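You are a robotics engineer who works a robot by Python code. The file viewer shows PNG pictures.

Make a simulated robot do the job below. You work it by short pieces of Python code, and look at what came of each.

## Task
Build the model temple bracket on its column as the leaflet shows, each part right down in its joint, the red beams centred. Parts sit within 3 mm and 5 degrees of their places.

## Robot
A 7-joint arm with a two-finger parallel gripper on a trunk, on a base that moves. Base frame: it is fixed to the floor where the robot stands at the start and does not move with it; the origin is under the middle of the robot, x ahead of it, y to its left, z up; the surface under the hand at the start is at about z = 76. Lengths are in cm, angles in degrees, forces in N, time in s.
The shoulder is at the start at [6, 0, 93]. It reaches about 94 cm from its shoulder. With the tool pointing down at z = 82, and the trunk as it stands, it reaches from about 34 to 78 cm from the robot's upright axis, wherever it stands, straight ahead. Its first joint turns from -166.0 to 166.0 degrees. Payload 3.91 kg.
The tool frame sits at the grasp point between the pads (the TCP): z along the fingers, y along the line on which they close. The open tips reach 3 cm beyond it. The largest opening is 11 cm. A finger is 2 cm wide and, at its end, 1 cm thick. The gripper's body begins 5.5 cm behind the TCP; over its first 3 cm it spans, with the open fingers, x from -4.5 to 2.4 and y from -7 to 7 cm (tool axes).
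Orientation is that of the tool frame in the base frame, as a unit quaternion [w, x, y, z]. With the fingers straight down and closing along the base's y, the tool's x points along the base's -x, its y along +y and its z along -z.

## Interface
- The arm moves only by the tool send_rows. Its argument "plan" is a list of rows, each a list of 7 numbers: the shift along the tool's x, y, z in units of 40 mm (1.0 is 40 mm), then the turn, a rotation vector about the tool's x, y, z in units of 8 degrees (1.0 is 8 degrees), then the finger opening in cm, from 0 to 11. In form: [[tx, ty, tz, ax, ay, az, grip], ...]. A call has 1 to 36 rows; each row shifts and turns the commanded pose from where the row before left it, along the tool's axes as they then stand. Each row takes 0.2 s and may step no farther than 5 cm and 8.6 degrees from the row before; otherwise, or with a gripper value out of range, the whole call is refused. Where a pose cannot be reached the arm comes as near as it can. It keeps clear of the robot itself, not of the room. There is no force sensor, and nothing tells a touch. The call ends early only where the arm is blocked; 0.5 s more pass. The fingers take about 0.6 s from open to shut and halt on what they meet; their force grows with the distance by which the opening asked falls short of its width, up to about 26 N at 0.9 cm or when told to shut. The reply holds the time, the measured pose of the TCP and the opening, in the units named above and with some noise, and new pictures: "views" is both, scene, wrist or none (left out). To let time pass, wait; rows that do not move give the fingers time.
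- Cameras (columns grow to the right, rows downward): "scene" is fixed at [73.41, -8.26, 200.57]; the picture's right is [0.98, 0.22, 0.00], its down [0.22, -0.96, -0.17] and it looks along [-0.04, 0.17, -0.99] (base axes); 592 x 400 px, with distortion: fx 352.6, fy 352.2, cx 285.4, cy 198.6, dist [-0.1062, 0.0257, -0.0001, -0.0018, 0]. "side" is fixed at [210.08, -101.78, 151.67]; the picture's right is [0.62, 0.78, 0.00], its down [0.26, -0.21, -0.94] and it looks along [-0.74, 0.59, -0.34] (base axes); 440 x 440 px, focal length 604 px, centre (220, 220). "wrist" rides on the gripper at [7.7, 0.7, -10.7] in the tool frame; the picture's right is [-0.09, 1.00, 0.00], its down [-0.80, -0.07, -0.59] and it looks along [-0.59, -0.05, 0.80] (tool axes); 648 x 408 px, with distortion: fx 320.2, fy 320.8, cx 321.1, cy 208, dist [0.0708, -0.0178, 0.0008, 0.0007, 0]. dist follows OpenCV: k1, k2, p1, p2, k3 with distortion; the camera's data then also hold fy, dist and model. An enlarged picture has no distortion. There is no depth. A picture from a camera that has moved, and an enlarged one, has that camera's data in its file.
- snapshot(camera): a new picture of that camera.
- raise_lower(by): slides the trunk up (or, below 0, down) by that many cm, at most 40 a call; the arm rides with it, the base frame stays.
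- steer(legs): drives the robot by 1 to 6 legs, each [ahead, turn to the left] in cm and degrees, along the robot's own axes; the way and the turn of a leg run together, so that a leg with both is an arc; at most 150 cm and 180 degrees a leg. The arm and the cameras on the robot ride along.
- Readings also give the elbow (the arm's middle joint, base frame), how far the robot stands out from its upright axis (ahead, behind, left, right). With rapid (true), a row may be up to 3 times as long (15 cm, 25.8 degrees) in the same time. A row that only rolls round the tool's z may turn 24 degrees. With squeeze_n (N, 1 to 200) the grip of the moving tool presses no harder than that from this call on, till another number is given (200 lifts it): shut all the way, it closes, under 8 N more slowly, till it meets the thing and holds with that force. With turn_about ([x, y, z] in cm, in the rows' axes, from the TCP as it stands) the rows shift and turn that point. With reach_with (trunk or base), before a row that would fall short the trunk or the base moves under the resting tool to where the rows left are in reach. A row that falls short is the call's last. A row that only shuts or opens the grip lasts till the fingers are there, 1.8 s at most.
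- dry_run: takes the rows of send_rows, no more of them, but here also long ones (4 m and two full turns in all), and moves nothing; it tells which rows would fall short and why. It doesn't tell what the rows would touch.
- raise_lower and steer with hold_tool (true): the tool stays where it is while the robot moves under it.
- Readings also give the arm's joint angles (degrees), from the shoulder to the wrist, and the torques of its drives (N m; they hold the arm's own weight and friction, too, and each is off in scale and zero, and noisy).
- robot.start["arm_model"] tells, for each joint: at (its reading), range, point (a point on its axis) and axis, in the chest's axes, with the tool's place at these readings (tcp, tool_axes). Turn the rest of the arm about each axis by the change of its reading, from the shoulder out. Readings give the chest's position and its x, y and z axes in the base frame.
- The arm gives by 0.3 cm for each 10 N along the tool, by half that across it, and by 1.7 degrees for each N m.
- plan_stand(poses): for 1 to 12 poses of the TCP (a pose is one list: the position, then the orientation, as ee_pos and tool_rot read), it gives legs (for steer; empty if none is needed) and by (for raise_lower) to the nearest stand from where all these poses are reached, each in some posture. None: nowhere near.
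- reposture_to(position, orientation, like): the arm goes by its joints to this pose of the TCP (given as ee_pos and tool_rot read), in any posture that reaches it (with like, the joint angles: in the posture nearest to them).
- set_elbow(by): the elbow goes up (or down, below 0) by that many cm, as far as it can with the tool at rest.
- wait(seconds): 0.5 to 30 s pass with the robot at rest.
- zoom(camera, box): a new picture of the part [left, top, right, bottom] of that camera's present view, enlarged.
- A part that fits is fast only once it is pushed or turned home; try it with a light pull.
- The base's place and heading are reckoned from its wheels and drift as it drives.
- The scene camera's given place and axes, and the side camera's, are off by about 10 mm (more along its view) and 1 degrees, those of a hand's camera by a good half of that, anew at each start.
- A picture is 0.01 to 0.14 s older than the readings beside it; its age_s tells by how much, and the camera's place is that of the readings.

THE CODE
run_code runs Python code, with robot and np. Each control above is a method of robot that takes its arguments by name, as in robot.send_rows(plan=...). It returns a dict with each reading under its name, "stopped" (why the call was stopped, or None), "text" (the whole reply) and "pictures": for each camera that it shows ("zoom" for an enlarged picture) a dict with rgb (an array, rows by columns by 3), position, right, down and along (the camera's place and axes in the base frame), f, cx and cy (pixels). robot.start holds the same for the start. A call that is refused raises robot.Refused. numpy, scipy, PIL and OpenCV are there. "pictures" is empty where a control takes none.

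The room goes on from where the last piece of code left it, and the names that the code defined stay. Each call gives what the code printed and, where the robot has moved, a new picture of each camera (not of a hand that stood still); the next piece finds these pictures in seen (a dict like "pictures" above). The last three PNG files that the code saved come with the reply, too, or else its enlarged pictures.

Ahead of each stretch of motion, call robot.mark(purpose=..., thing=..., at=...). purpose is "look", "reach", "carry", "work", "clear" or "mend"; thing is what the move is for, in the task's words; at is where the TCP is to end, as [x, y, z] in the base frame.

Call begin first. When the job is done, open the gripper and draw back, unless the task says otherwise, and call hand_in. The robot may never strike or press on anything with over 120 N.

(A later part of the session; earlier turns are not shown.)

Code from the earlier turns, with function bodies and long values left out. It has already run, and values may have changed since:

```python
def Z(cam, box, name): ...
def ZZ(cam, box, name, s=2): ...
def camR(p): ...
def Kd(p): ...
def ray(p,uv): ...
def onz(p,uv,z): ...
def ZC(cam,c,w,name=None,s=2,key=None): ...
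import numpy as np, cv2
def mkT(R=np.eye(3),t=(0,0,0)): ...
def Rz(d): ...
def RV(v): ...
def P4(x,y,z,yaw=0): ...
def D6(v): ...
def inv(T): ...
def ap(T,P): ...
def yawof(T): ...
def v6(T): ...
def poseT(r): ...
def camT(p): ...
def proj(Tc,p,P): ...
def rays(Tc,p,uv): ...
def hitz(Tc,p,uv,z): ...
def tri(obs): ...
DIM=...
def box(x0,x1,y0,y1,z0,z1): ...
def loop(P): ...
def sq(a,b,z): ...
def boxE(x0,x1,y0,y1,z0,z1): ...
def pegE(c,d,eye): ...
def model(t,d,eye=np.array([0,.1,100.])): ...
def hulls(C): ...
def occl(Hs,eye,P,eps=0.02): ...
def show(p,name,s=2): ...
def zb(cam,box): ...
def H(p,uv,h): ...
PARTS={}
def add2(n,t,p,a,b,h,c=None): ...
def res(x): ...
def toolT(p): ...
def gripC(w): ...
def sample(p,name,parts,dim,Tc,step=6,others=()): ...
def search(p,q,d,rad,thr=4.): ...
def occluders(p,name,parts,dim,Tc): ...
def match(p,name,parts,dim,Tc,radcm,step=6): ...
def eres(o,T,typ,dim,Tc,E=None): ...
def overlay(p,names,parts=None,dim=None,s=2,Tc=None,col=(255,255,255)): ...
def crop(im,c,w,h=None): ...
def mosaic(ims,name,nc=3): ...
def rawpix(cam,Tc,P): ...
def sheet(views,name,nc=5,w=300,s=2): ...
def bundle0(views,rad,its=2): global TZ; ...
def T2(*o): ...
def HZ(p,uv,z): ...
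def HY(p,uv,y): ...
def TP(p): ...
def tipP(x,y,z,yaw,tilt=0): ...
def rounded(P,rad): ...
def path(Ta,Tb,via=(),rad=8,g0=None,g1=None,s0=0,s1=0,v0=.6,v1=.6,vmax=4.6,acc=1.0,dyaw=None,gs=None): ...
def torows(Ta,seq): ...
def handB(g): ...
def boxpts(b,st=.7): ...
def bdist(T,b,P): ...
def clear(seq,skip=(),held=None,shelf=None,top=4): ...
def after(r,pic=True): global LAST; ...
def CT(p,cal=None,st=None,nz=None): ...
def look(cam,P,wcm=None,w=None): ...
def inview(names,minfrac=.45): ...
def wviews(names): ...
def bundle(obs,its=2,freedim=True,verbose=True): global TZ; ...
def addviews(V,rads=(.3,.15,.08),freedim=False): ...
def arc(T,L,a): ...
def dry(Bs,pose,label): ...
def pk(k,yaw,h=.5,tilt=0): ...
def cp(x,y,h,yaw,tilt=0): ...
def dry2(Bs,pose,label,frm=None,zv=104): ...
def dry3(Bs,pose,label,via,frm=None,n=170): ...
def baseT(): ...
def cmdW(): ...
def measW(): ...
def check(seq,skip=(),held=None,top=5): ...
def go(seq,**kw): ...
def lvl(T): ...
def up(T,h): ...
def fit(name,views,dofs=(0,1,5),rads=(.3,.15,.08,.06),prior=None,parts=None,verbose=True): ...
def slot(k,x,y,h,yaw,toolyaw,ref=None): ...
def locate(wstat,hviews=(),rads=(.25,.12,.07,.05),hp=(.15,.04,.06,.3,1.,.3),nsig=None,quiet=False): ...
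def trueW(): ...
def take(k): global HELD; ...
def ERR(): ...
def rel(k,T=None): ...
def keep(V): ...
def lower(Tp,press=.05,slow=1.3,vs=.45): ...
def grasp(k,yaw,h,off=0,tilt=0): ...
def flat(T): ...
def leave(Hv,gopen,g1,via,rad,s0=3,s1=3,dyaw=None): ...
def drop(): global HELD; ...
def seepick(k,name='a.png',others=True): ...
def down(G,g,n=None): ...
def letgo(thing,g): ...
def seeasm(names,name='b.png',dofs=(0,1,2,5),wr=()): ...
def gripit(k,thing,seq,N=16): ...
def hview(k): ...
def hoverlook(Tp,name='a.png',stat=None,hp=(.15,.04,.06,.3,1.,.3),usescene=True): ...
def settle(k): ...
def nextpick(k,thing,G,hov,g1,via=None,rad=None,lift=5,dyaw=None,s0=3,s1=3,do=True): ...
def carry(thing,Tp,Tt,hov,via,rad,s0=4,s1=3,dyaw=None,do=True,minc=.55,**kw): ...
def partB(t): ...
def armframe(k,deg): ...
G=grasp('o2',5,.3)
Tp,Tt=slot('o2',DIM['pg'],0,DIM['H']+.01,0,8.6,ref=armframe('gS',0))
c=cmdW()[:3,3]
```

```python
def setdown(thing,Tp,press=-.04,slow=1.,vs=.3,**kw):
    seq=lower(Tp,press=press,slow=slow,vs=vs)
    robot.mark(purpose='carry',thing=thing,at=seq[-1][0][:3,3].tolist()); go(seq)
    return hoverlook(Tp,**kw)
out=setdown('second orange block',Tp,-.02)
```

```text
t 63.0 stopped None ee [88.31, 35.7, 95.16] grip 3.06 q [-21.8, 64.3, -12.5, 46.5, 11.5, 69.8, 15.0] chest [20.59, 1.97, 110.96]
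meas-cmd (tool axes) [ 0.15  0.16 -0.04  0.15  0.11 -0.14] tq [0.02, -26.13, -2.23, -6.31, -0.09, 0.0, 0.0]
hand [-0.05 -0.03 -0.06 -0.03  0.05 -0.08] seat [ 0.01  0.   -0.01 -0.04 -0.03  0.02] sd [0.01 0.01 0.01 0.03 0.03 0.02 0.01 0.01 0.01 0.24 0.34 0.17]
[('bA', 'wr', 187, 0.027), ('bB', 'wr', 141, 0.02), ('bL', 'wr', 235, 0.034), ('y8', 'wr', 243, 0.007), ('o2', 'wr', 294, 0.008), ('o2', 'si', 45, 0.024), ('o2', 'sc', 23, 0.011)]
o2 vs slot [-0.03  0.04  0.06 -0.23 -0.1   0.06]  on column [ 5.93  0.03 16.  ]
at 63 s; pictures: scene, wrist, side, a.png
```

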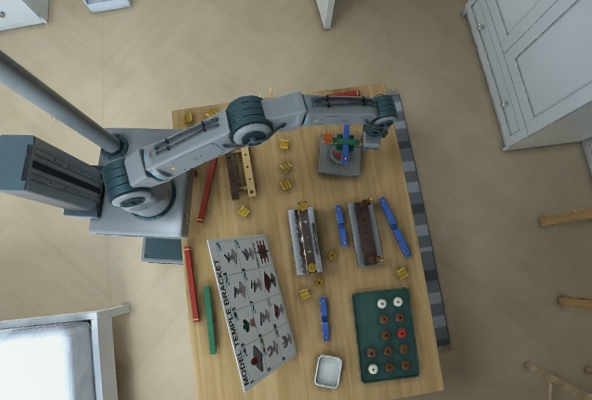

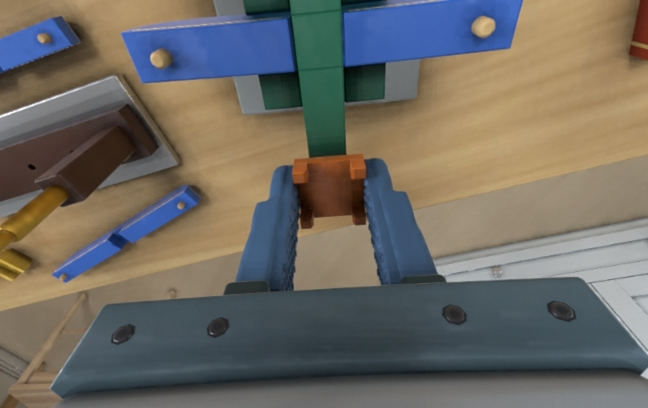

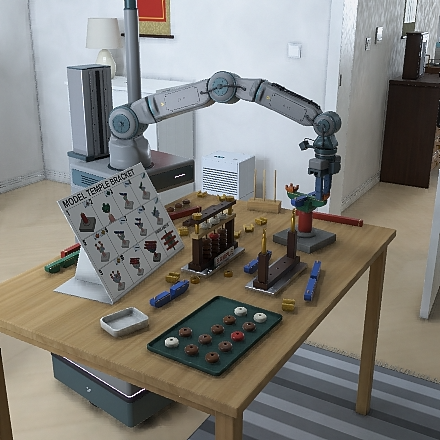

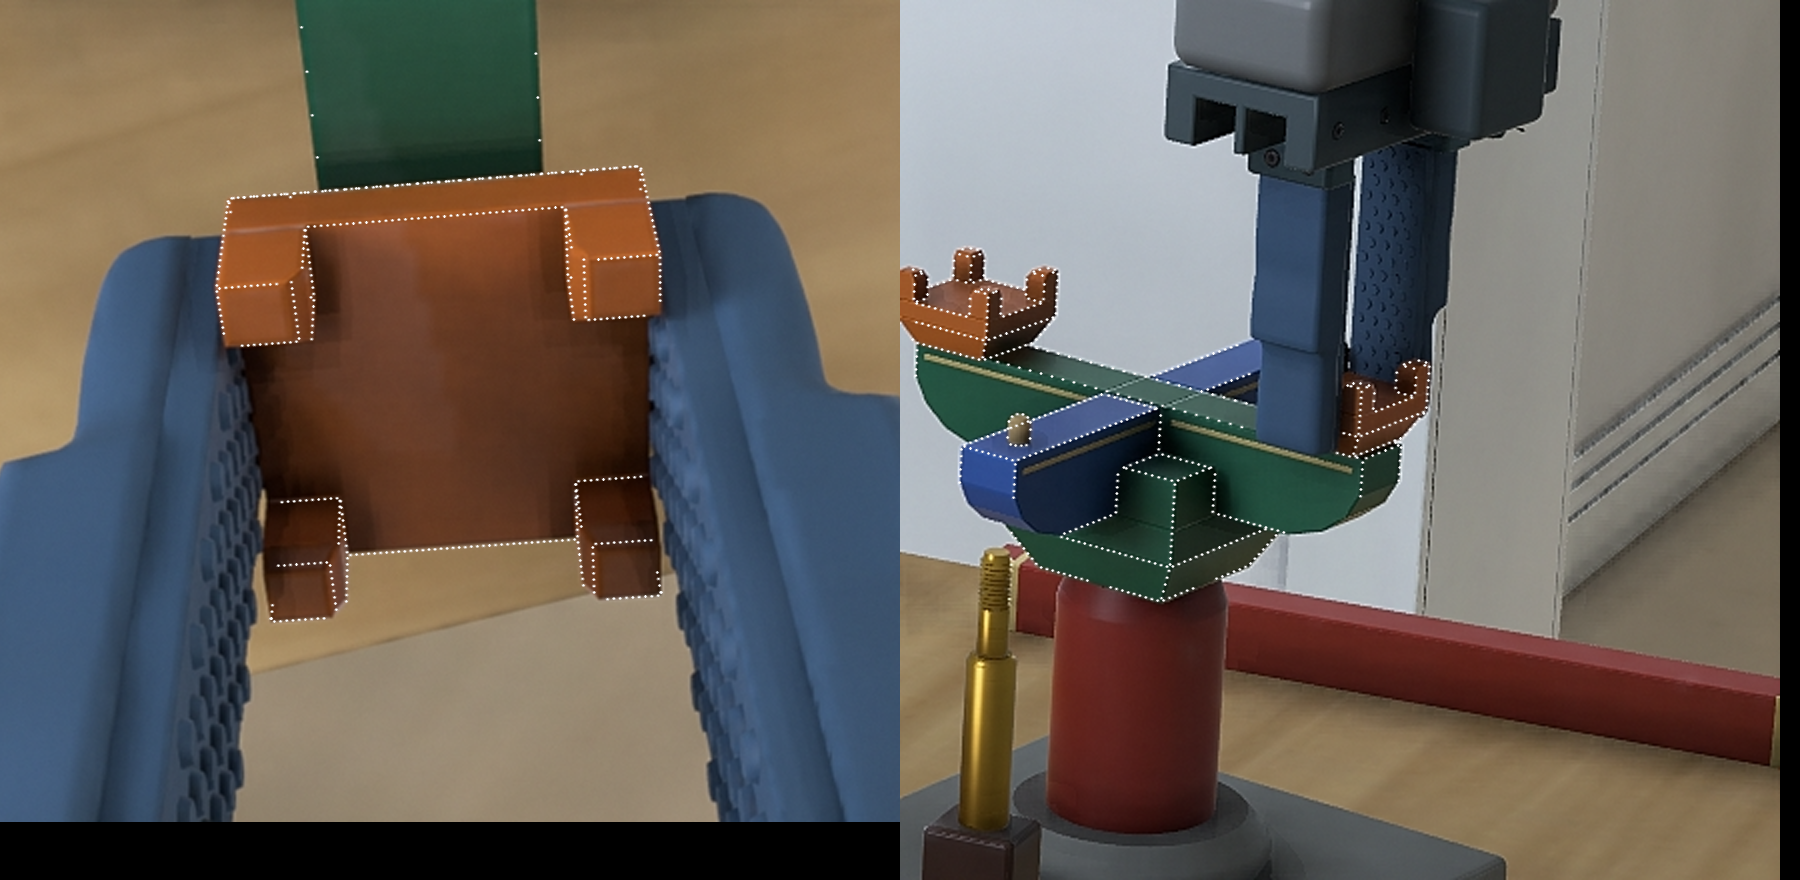

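```python
letgo('second orange block',4.4); PARTS['o2']['T']=up(PARTS['o2']['T'],-.05); settle('o2')
G=grasp('y5',-50,.3); c=cmdW()[:3,3]
pw=nextpick('y5','yellow block',G,3.4,4.6,via=[c+[0,0,6],np.r_[G[0,3]+1,G[1,3]+2,99]],rad=[(3.5,8),(10,12)],s1=9)
seeasm(['gS','o1','o2'])
```

```text
t 63.6 stopped None ee [88.41, 35.58, 95.23] grip 4.38 q [-21.8, 64.2, -12.4, 46.7, 11.5, 69.8, 15.0] chest [20.58, 1.97, 110.96]
meas-cmd (tool axes) [ 0.07  0.06  0.12  0.09  0.04 -0.12] tq [-0.41, -26.47, -2.71, -6.19, -0.16, -0.07, 0.0]
end clearance [('y4', (3.3, 0)), ('sample', (3.9, 0)), ('planks', (6.4, 0))]
rows 12 clear [('y5', (1.9, 11)), ('o1', (3.3, 3)), ('o2', (3.4, 0)), ('y4', (3.7, 11)), ('sample', (3.9, 11))]
every row is in reach
t 66.9 stopped None ee [65.87, 19.37, 82.73] grip 4.6 q [-23.7, 45.1, -14.3, 119.4, 32.0, 19.2, 44.3] chest [20.57, 1.96, 110.95]
meas-cmd (tool axes) [ 0.11  0.19 -0.12 -0.11  0.1   0.1 ] tq [0.19, -18.9, -2.64, -2.0, -0.18, -0.05, -0.02]
hand [ 0.01 -0.13  0.03  0.12 -0.04 -0.06] seat [0. 0. 0. 0. 0. 0.] sd [0.01 0.01 0.02 0.06 0.09 0.03 0.15 0.04 0.06 0.3  1.   0.3 ]
[('y4', 'wr', 212, 0.018), ('y6', 'wr', 436, 0.008), ('y5', 'wr', 372, 0.015)]
y5 moved [ 0.   -0.01  0.    0.    0.   -0.1 ] sd [0.01 0.01 0.21] res [0.011] n [367]
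gS moved [ 0.    0.   -0.    0.    0.   -0.09] sd [0.02 0.01 0.01 0.1 ] res [0.015, 0.021] n [67, 63]
    gS on column [ -0.04   0.04  13.36   0.     0.   179.35]
o1 moved [-0.   -0.    0.    0.    0.    0.06] sd [0.01 0.01 0.01 0.24] res [0.015, 0.014] n [98, 79]
    o1 on column [-6.05  0.12 15.96  0.    0.   -0.89]
o2 moved [-0.   -0.    0.    0.    0.   -0.01] sd [0.01 0.01 0.01 0.24] res [0.016, 0.015] n [96, 74]
    o2 on column [ 5.93  0.02 15.96  0.    0.   -0.51]
at 67 s; pictures: scene, wrist, side, a.png, b.png
```

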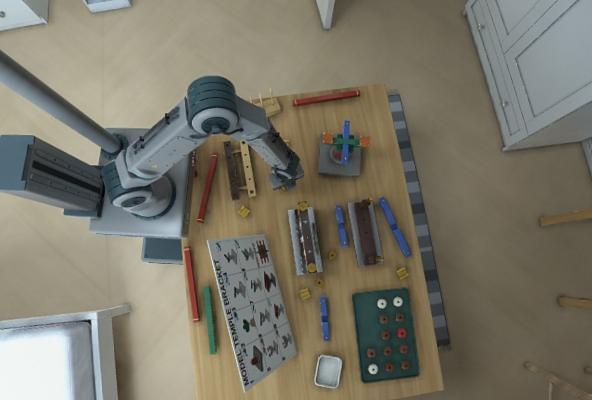

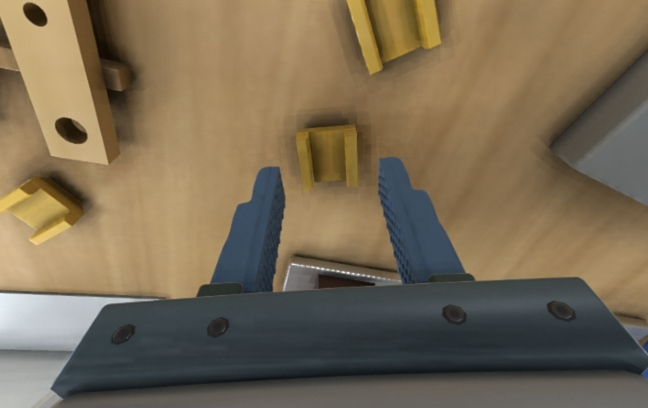

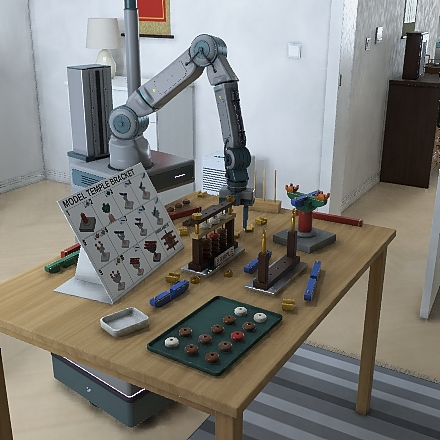

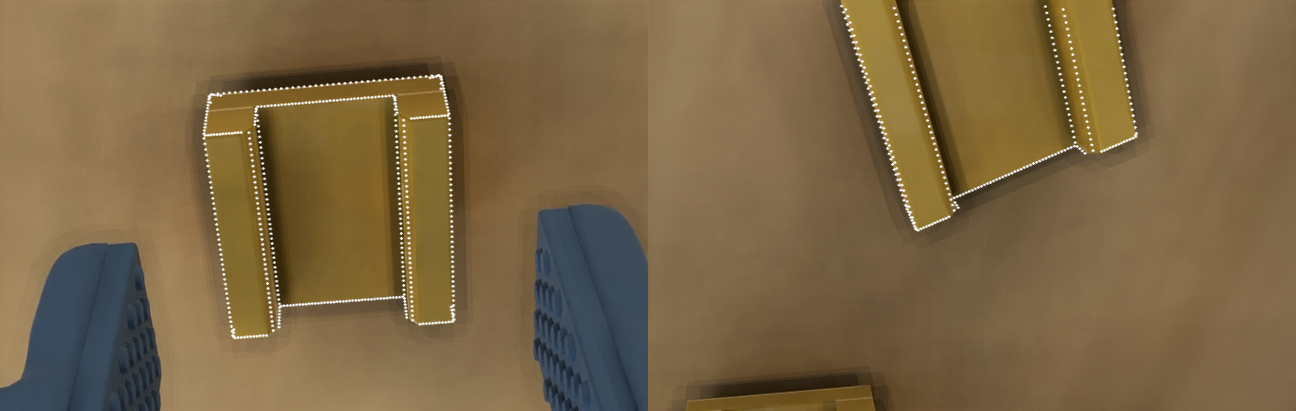

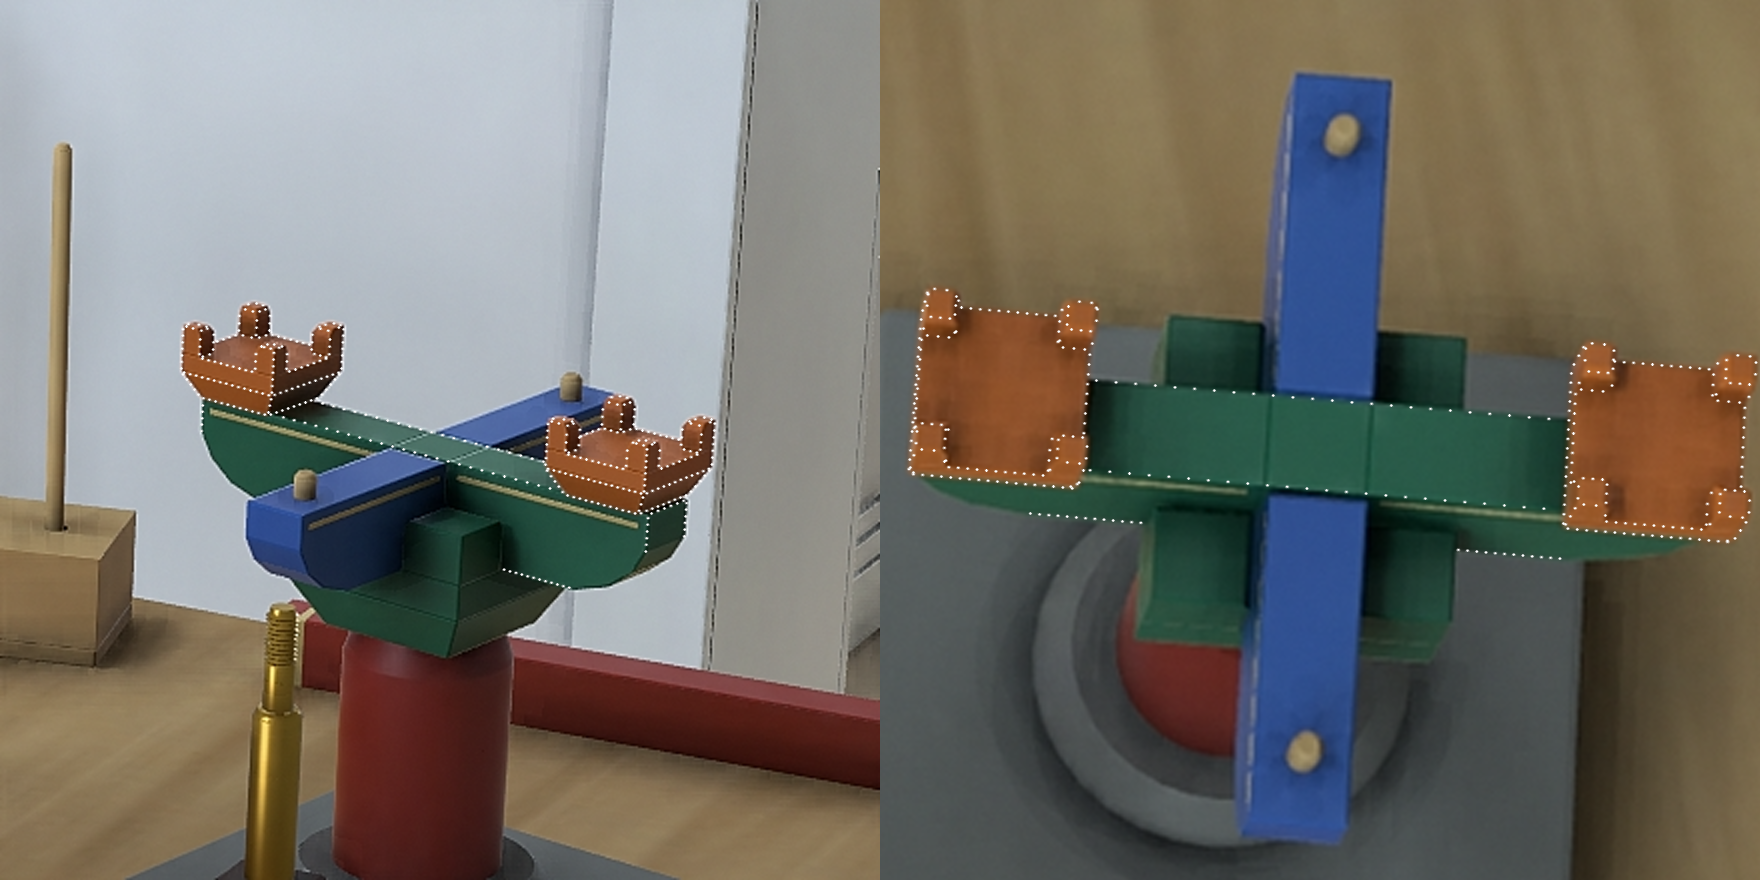

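```python
DIM.update(yc=1.87,y3=2.02,o3=2.02,yS=3.09,yL=3.09)
G=grasp('y5',-50,.3); pw=gripit('y5','yellow block',down(G,4.4),N=14)
Tp,Tt=slot('y5',DIM['ps'],0,DIM['H']+.02,0,-81,ref=armframe('bA',90)); c=cmdW()[:3,3]
out=carry('yellow block',Tp,Tt,1.5,[np.r_[c[:2]+[.5,1.5],101.5],np.r_[Tt[:2,3],101]],[(13,9),(9,3.5)],s0=8)
```

```text
t 69.0 stopped None ee [65.98, 19.25, 79.09] grip 3.04 q [-20.9, 49.9, -11.0, 117.8, 33.4, 15.3, 42.6] chest [20.58, 1.97, 110.95]
meas-cmd (tool axes) [ 0.03  0.09 -0.14  0.14  0.17  0.05] tq [-0.69, -18.96, -2.91, -2.0, -0.16, 0.06, 0.05]
hand [ 0.05 -0.01  0.08  0.01 -0.01 -0.03] seat [0. 0. 0. 0. 0. 0.] sd [0.01 0.01 0.02 0.08 0.1  0.04 0.15 0.04 0.06 0.3  1.   0.3 ]
[('y4', 'wr', 217, 0.008), ('y6', 'wr', 192, 0.005)]
y5 moved [0.01 0.01 0.   0.   0.   0.1 ] sd [0.   0.   0.17] res [0.003] n [304]
in hand [-0.02 -0.   -3.26  0.14 -0.1   0.07]
rows 14 clear [('bA/held', (0.8, 13)), ('bA', (1.0, 13)), ('y4/held', (2.9, 0)), ('cap/held', (3.2, 13)), ('o1/held', (3.5, 10))]
every row is in reach
t 72.3 stopped None ee [81.75, 40.65, 96.76] grip 3.04 q [-37.7, 59.6, -31.1, 59.4, 29.1, 67.8, 101.7] chest [20.58, 1.97, 110.95]
meas-cmd (tool axes) [-0.04  0.15 -0.06 -0.11  0.38  0.  ] tq [-0.73, -25.4, -5.22, -5.29, -0.15, -0.11, -0.03]
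hand [ 0.12 -0.09  0.03  0.02  0.01 -0.04] seat [-0.01 -0.    0.01  0.05  0.12 -0.  ] sd [0.01 0.01 0.01 0.02 0.03 0.02 0.01 0.01 0.01 0.25 0.33 0.17]
[('bA', 'wr', 38, 0.018), ('o1', 'wr', 157, 0.013), ('y3', 'wr', 390, 0.012), ('y4', 'wr', 319, 0.011), ('col', 'wr', 123, 0.012), ('o2', 'wr', 172, 0.011), ('y5', 'wr', 274, 0.004), ('y5', 'si', 67, 0.021), ('y5', 'sc', 6, 0.017)]
y5 vs slot [-0.1   0.07  1.52  0.03  0.51  0.04]  on column [ 0.12  6.11 17.46]
at 72 s; pictures: scene, wrist, side, a.png
```

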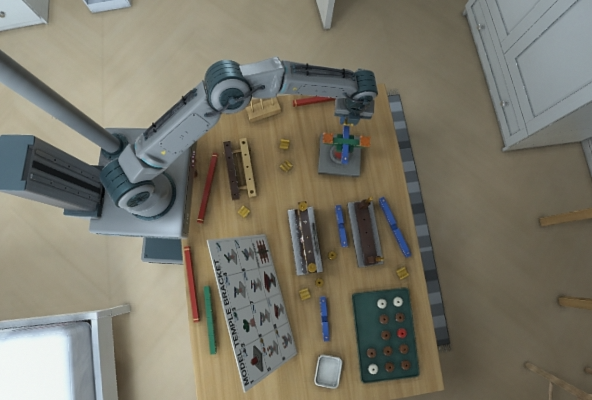

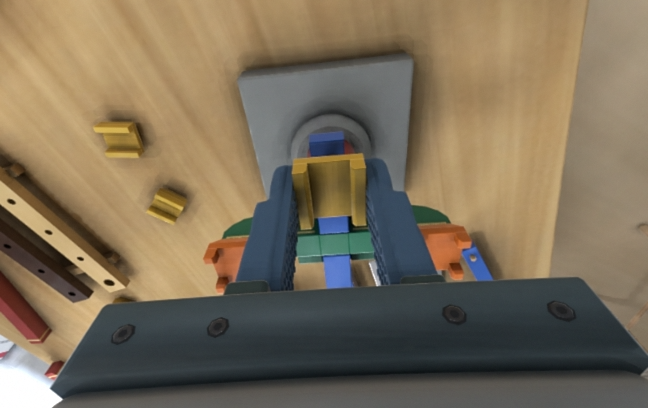

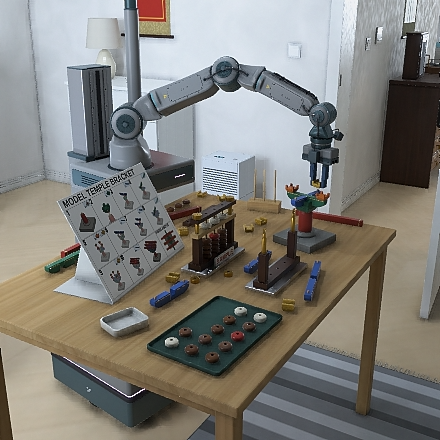

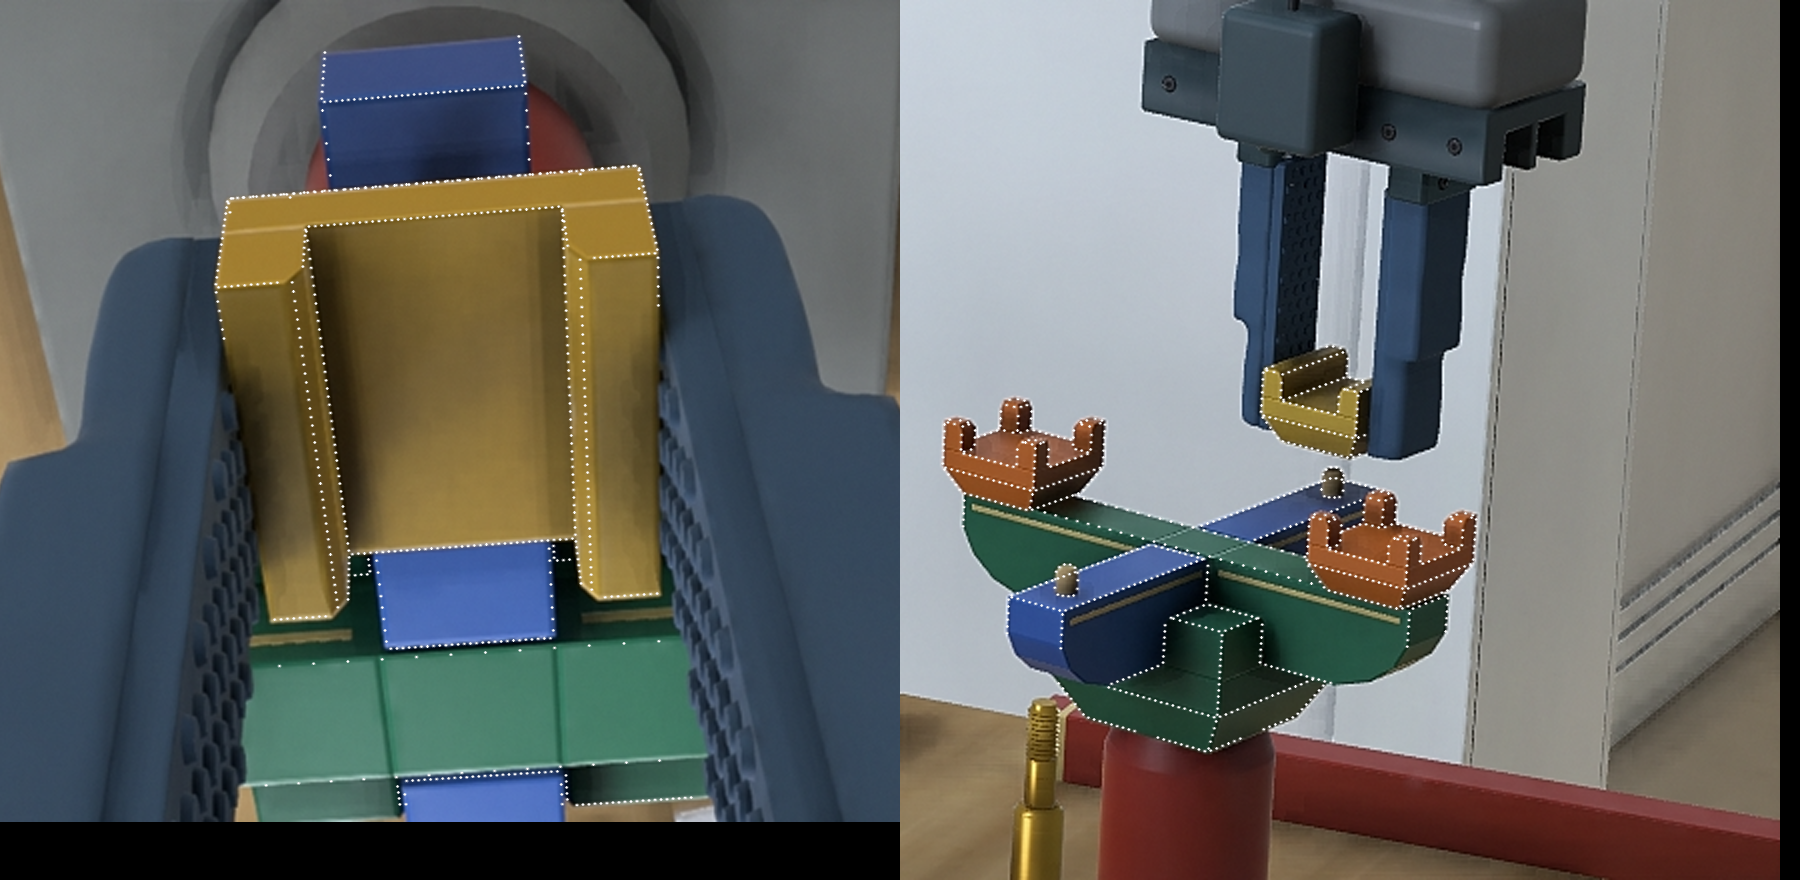

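```python
def seated(k,Tp,xy=.13,z=.17):
    d=v6(inv(Tp)@PARTS[k]['T']); return np.hypot(d[0],d[1])<xy and -.1<d[2]<z and np.abs(d[3:]).max()<2
def release(k,thing,Tp,g):
    if not seated(k,Tp): print('NOT SEATED'); return False
    letgo(thing,g); PARTS[k]['T'][2,3]=Tp[2,3]; settle(k); return True
out=setdown('yellow block',Tp,-.02)
if release('y5','yellow block',Tp,4.4):
    G=grasp('y6',-116.6,.3); c=cmdW()[:3,3]
    seq=nextpick('y6','second yellow block',G,3.4,4.6,via=[c+[0,0,6],np.r_[G[0,3]+3,G[1,3]+5,95]],rad=[(3.5,8),(12,9)],s1=6,do=False)
```

```text
t 73.6 stopped None ee [81.64, 40.63, 95.13] grip 3.04 q [-37.9, 60.7, -30.9, 60.0, 29.1, 66.3, 101.7] chest [20.58, 1.97, 110.95]
meas-cmd (tool axes) [ 0.12  0.21 -0.14 -0.18  0.3  -0.01] tq [-0.13, -25.64, -5.12, -5.49, -0.13, -0.12, 0.0]
hand [-0.   -0.2   0.11 -0.01  0.09 -0.02] seat [ 0.01 -0.   -0.02  0.01  0.07  0.06] sd [0.01 0.01 0.01 0.02 0.03 0.02 0.01 0.01 0.01 0.24 0.32 0.18]
[('bA', 'wr', 33, 0.026), ('o1', 'wr', 121, 0.013), ('y3', 'wr', 402, 0.013), ('y4', 'wr', 341, 0.012), ('col', 'wr', 114, 0.017), ('o2', 'wr', 139, 0.01), ('y5', 'wr', 274, 0.004), ('y5', 'si', 67, 0.017), ('y5', 'sc', 6, 0.015)]
y5 vs slot [-0.05 -0.05  0.04  0.09  0.07 -0.07]  on column [ 0.01  6.07 15.98]
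t 74.1 stopped None ee [81.65, 40.65, 95.11] grip 4.45 q [-37.9, 60.7, -30.9, 60.0, 29.1, 66.4, 101.7] chest [20.58, 1.97, 110.95]
meas-cmd (tool axes) [ 0.15  0.23 -0.13 -0.18  0.29 -0.01] tq [-0.25, -25.24, -5.31, -5.61, -0.16, -0.01, -0.01]
end clearance [('planks', (0.7, 0)), ('leaflet', (2.9, 0)), ('shelf', (8.9, 0))]
rows 14 clear [('planks', (1.4, 13)), ('y6', (1.8, 13)), ('o1', (2.6, 2)), ('y5', (3.1, 0)), ('leaflet', (3.6, 13))]
every row is in reach
at 74 s; pictures: scene, wrist, side, a.png
```

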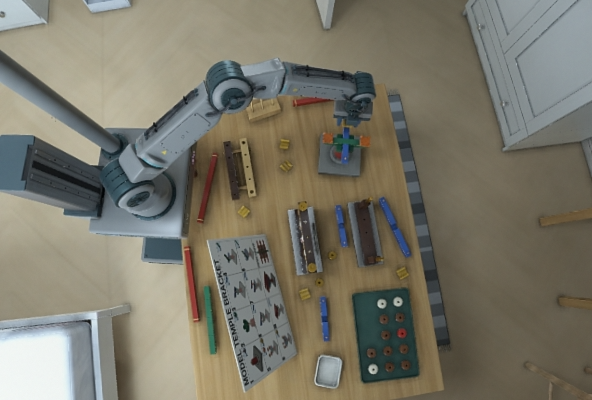

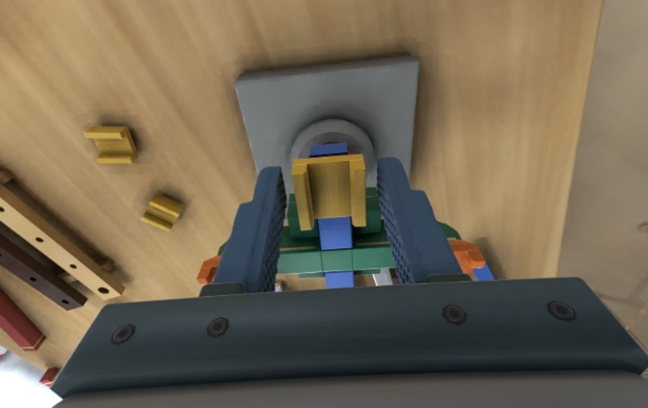

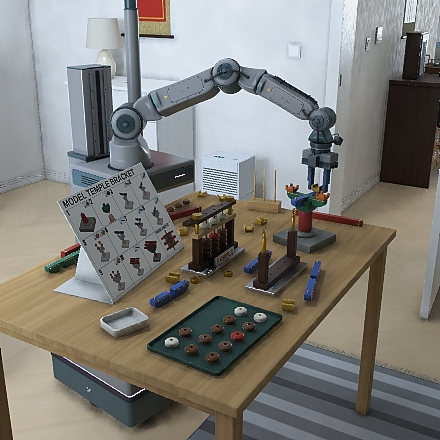

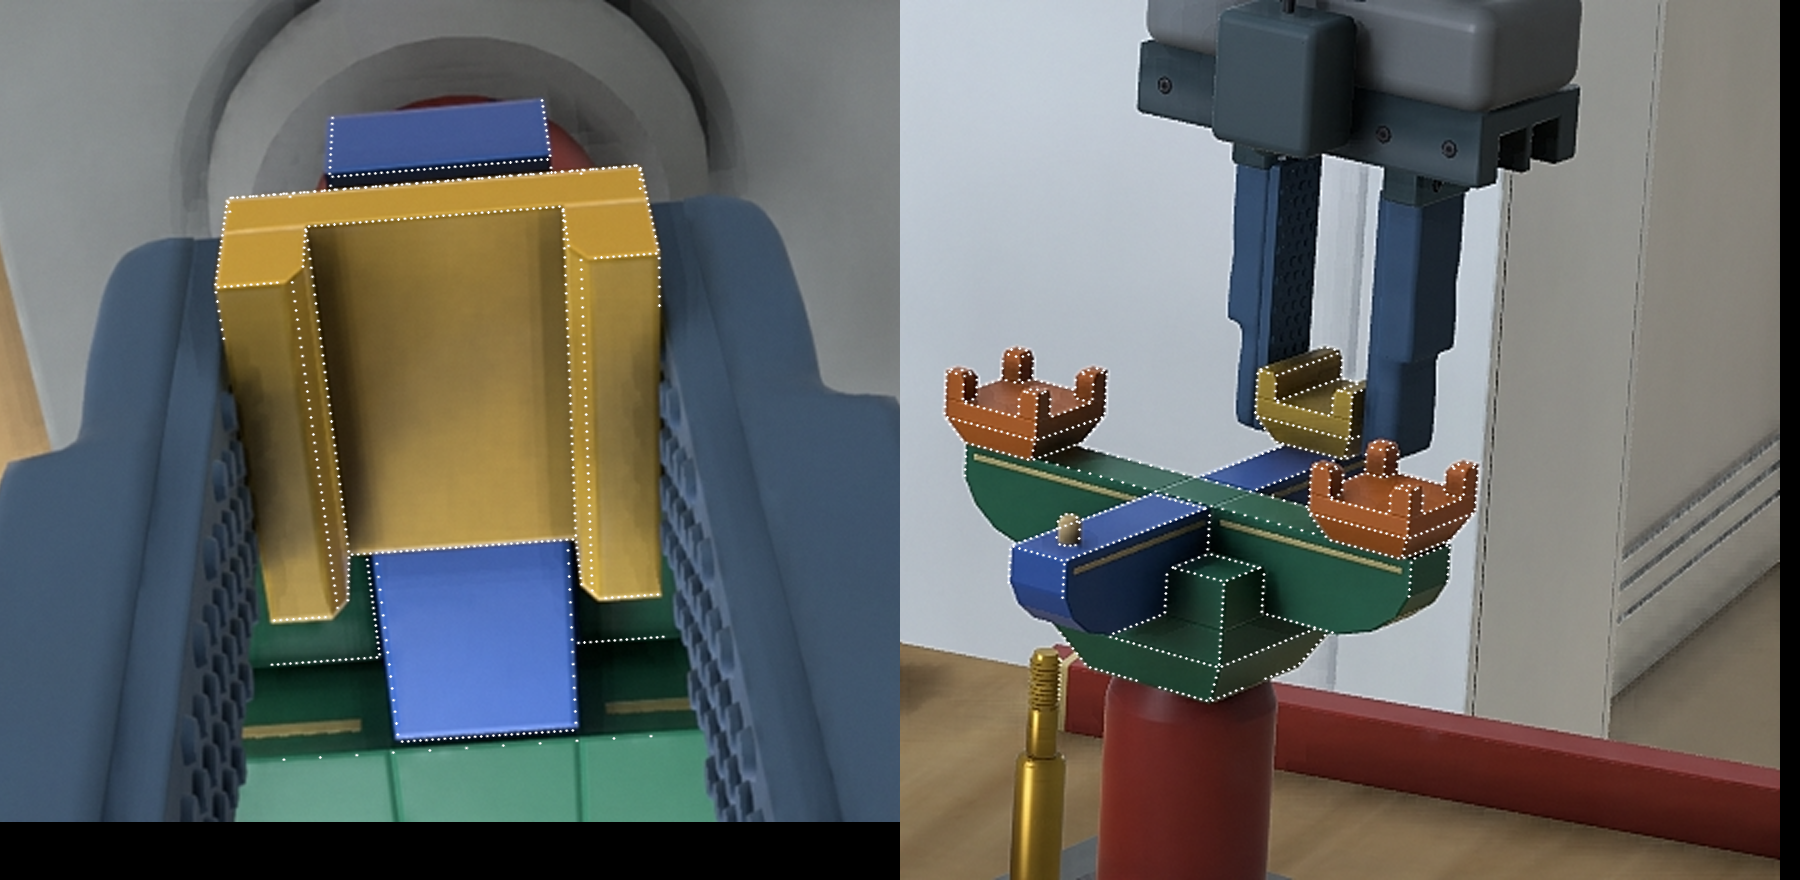

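```python
pw=nextpick('y6','second yellow block',G,3.6,4.3,via=[c+[0,0,6],np.r_[G[0,3]+3,G[1,3]+5,95]],rad=[(3.5,8),(12,9)],s1=6)
seeasm(['bA','y5'])
```

```text
end clearance [('planks', (0.8, 0)), ('leaflet', (2.9, 0)), ('shelf', (8.9, 0))]
rows 14 clear [('planks', (1.6, 13)), ('y6', (2.0, 13)), ('o1', (2.6, 2)), ('y5', (3.1, 0)), ('leaflet', (3.6, 13))]
every row is in reach
t 77.8 stopped None ee [53.75, 6.57, 82.98] grip 4.36 q [16.9, 38.9, 14.2, 146.4, 64.6, -10.1, 57.3] chest [20.57, 2.0, 110.99]
meas-cmd (tool axes) [ 0.15  0.04 -0.19 -0.25 -0.06 -0.14] tq [-0.25, -14.91, -0.61, 0.32, -0.23, 0.03, 0.02]
hand [-0.02 -0.04 -0.02  0.07 -0.01 -0.02] seat [0. 0. 0. 0. 0. 0.] sd [0.02 0.01 0.03 0.08 0.08 0.08 0.15 0.04 0.06 0.3  1.   0.3 ]
[('r1', 'wr', 60, 0.003), ('y6', 'wr', 388, 0.006)]
y6 moved [-0.   -0.    0.    0.    0.    0.03] sd [0.01 0.   0.18] res [0.005] n [387]
bA moved [ 0.03 -0.01  0.01  0.    0.    0.11] sd [0.01 0.01 0.01 0.08] res [0.014, 0.025] n [80, 114]
    bA on column [ 0.01  0.05 13.37  0.    0.   89.57]
y5 moved [ 0.01 -0.01  0.03  0.    0.    0.13] sd [0.01 0.01 0.01 0.27] res [0.021, 0.018] n [94, 90]
    y5 on column [ -0.     6.06  15.97  -0.    -0.   -90.49]
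at 78 s; pictures: scene, wrist, side, a.png, b.png
```

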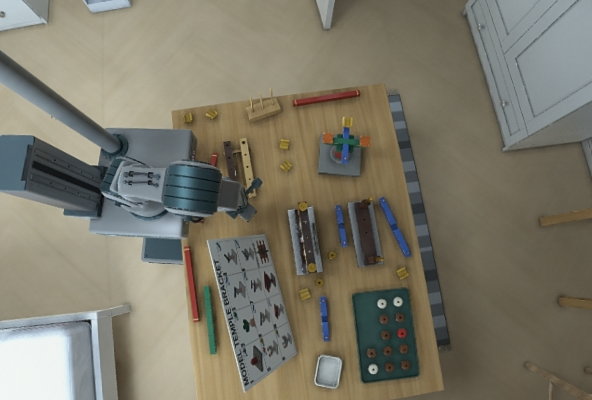

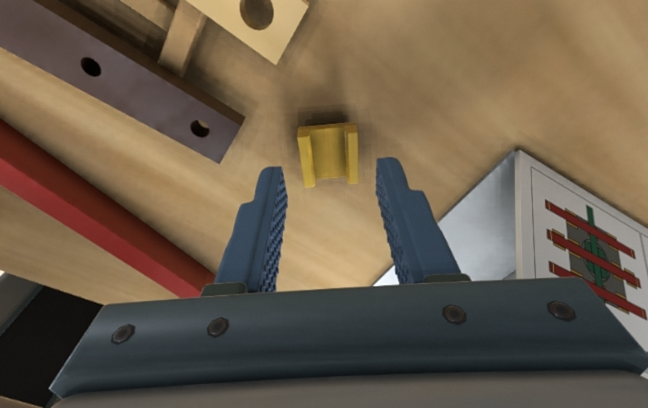

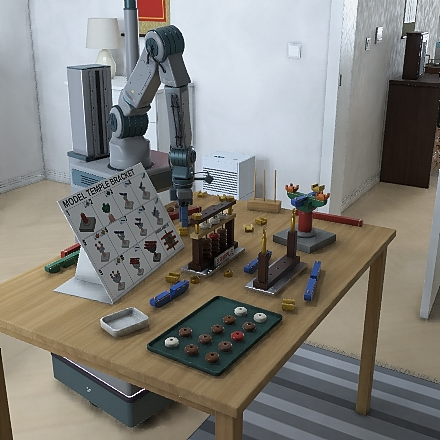

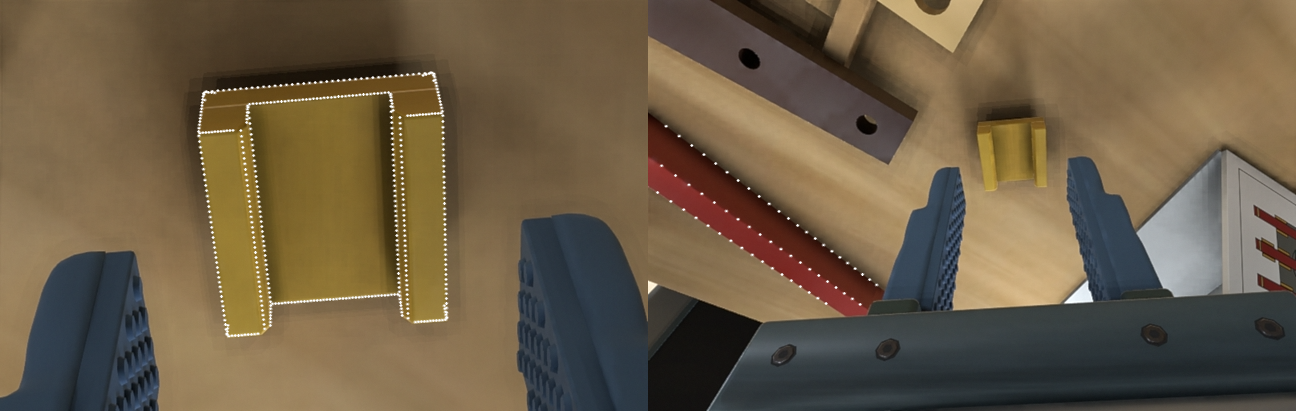

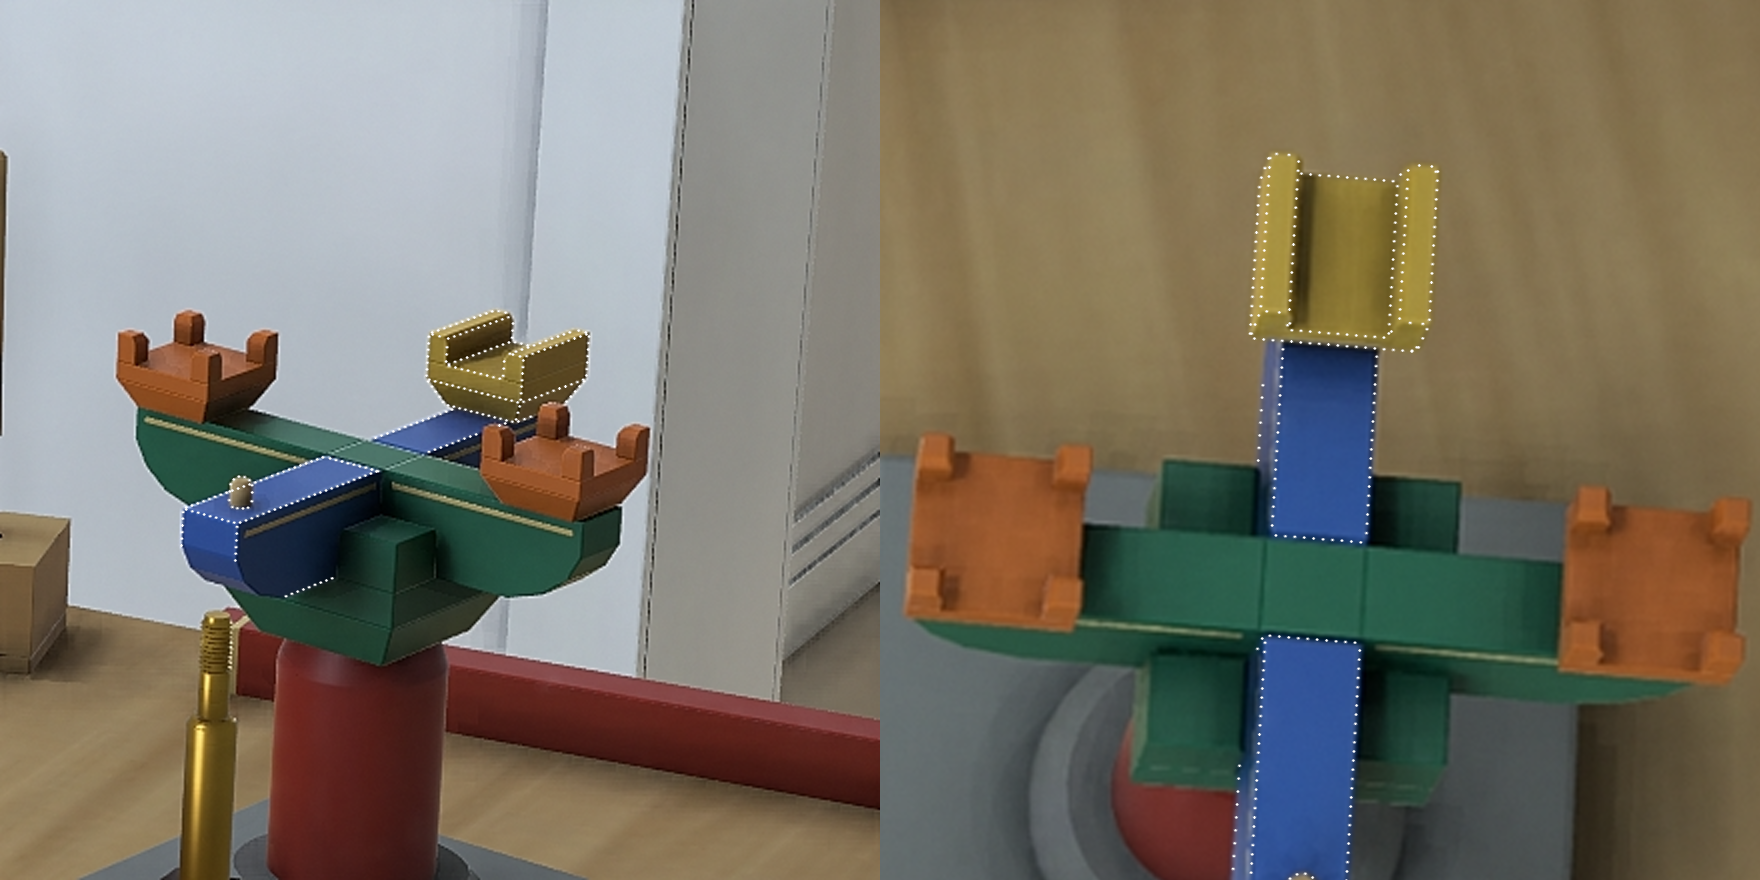

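```python
G=grasp('y6',-116.6,.3); seq=down(G,4.3)
if check(seq,skip=['y6']):
    pw=gripit('y6','second yellow block',seq,N=14)
    Tp,Tt=slot('y6',-DIM['ps'],0,DIM['H']+.02,0,-81,ref=armframe('bA',90)); c=cmdW()[:3,3]
    out=carry('second yellow block',Tp,Tt,1.5,[c+[.6,.2,5],np.r_[c[:2]+[7,9],100.5],np.r_[Tt[:2,3],101]],[(2,4),(8,9),(9,3.5)],s0=6)
```

```text
rows 6 clear [('planks', (0.9, 4)), ('leaflet', (2.8, 5)), ('shelf', (8.9, 5)), ('r1', (9.7, 5)), ('sample', (10.2, 0))]
every row is in reach
t 79.9 stopped None ee [53.67, 6.44, 79.08] grip 3.06 q [24.3, 48.7, 20.7, 144.2, 55.2, -18.7, 63.4] chest [20.58, 1.95, 110.99]
meas-cmd (tool axes) [-0.02  0.05  0.   -0.08  0.18 -0.1 ] tq [-0.01, -15.29, 0.82, 1.05, -0.17, 0.02, 0.0]
y6 moved [ 0.13  0.03  0.    0.    0.   -0.06] sd [0.01 0.   0.18] res [0.006] n [305]
in hand [-0.   -0.01 -3.09  0.1  -0.25  0.01]
rows 15 clear [('bA/held', (0.7, 14)), ('bA', (0.8, 14)), ('planks/held', (2.3, 0)), ('planks', (2.8, 0)), ('leaflet', (2.9, 0))]
every row is in reach
t 83.8 stopped None ee [83.47, 28.94, 96.5] grip 3.06 q [-32.2, 53.5, -33.3, 74.0, 30.5, 61.4, 87.4] chest [20.58, 1.96, 110.94]
meas-cmd (tool axes) [ 0.14  0.33 -0.02 -0.11  0.15 -0.12] tq [-0.71, -23.8, -5.75, -5.08, -0.15, -0.02, 0.02]
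hand [-0.01 -0.13  0.07 -0.07 -0.04 -0.06] seat [-0.01  0.    0.03 -0.01  0.23  0.02] sd [0.   0.01 0.01 0.02 0.01 0.01 0.01 0.01 0.01 0.26 0.37 0.2 ]
[('bA', 'wr', 21, 0.044), ('o1', 'wr', 236, 0.019), ('y3', 'wr', 117, 0.015), ('gS', 'wr', 55, 0.017), ('y4', 'wr', 71, 0.02), ('col', 'wr', 36, 0.01), ('bB', 'wr', 56, 0.009), ('bL', 'wr', 114, 0.022), ('cap', 'wr', 110, 0.02), ('o2', 'wr', 123, 0.016), ('y6', 'wr', 297, 0.009), ('y6', 'si', 61, 0.053), ('y6', 'sc', 6, 0.055)]
y6 vs slot [-0.13  0.2   1.42  0.19  0.35  0.16]  on column [ 0.17 -5.81 17.37]
at 84 s; pictures: scene, wrist, side, a.png
```

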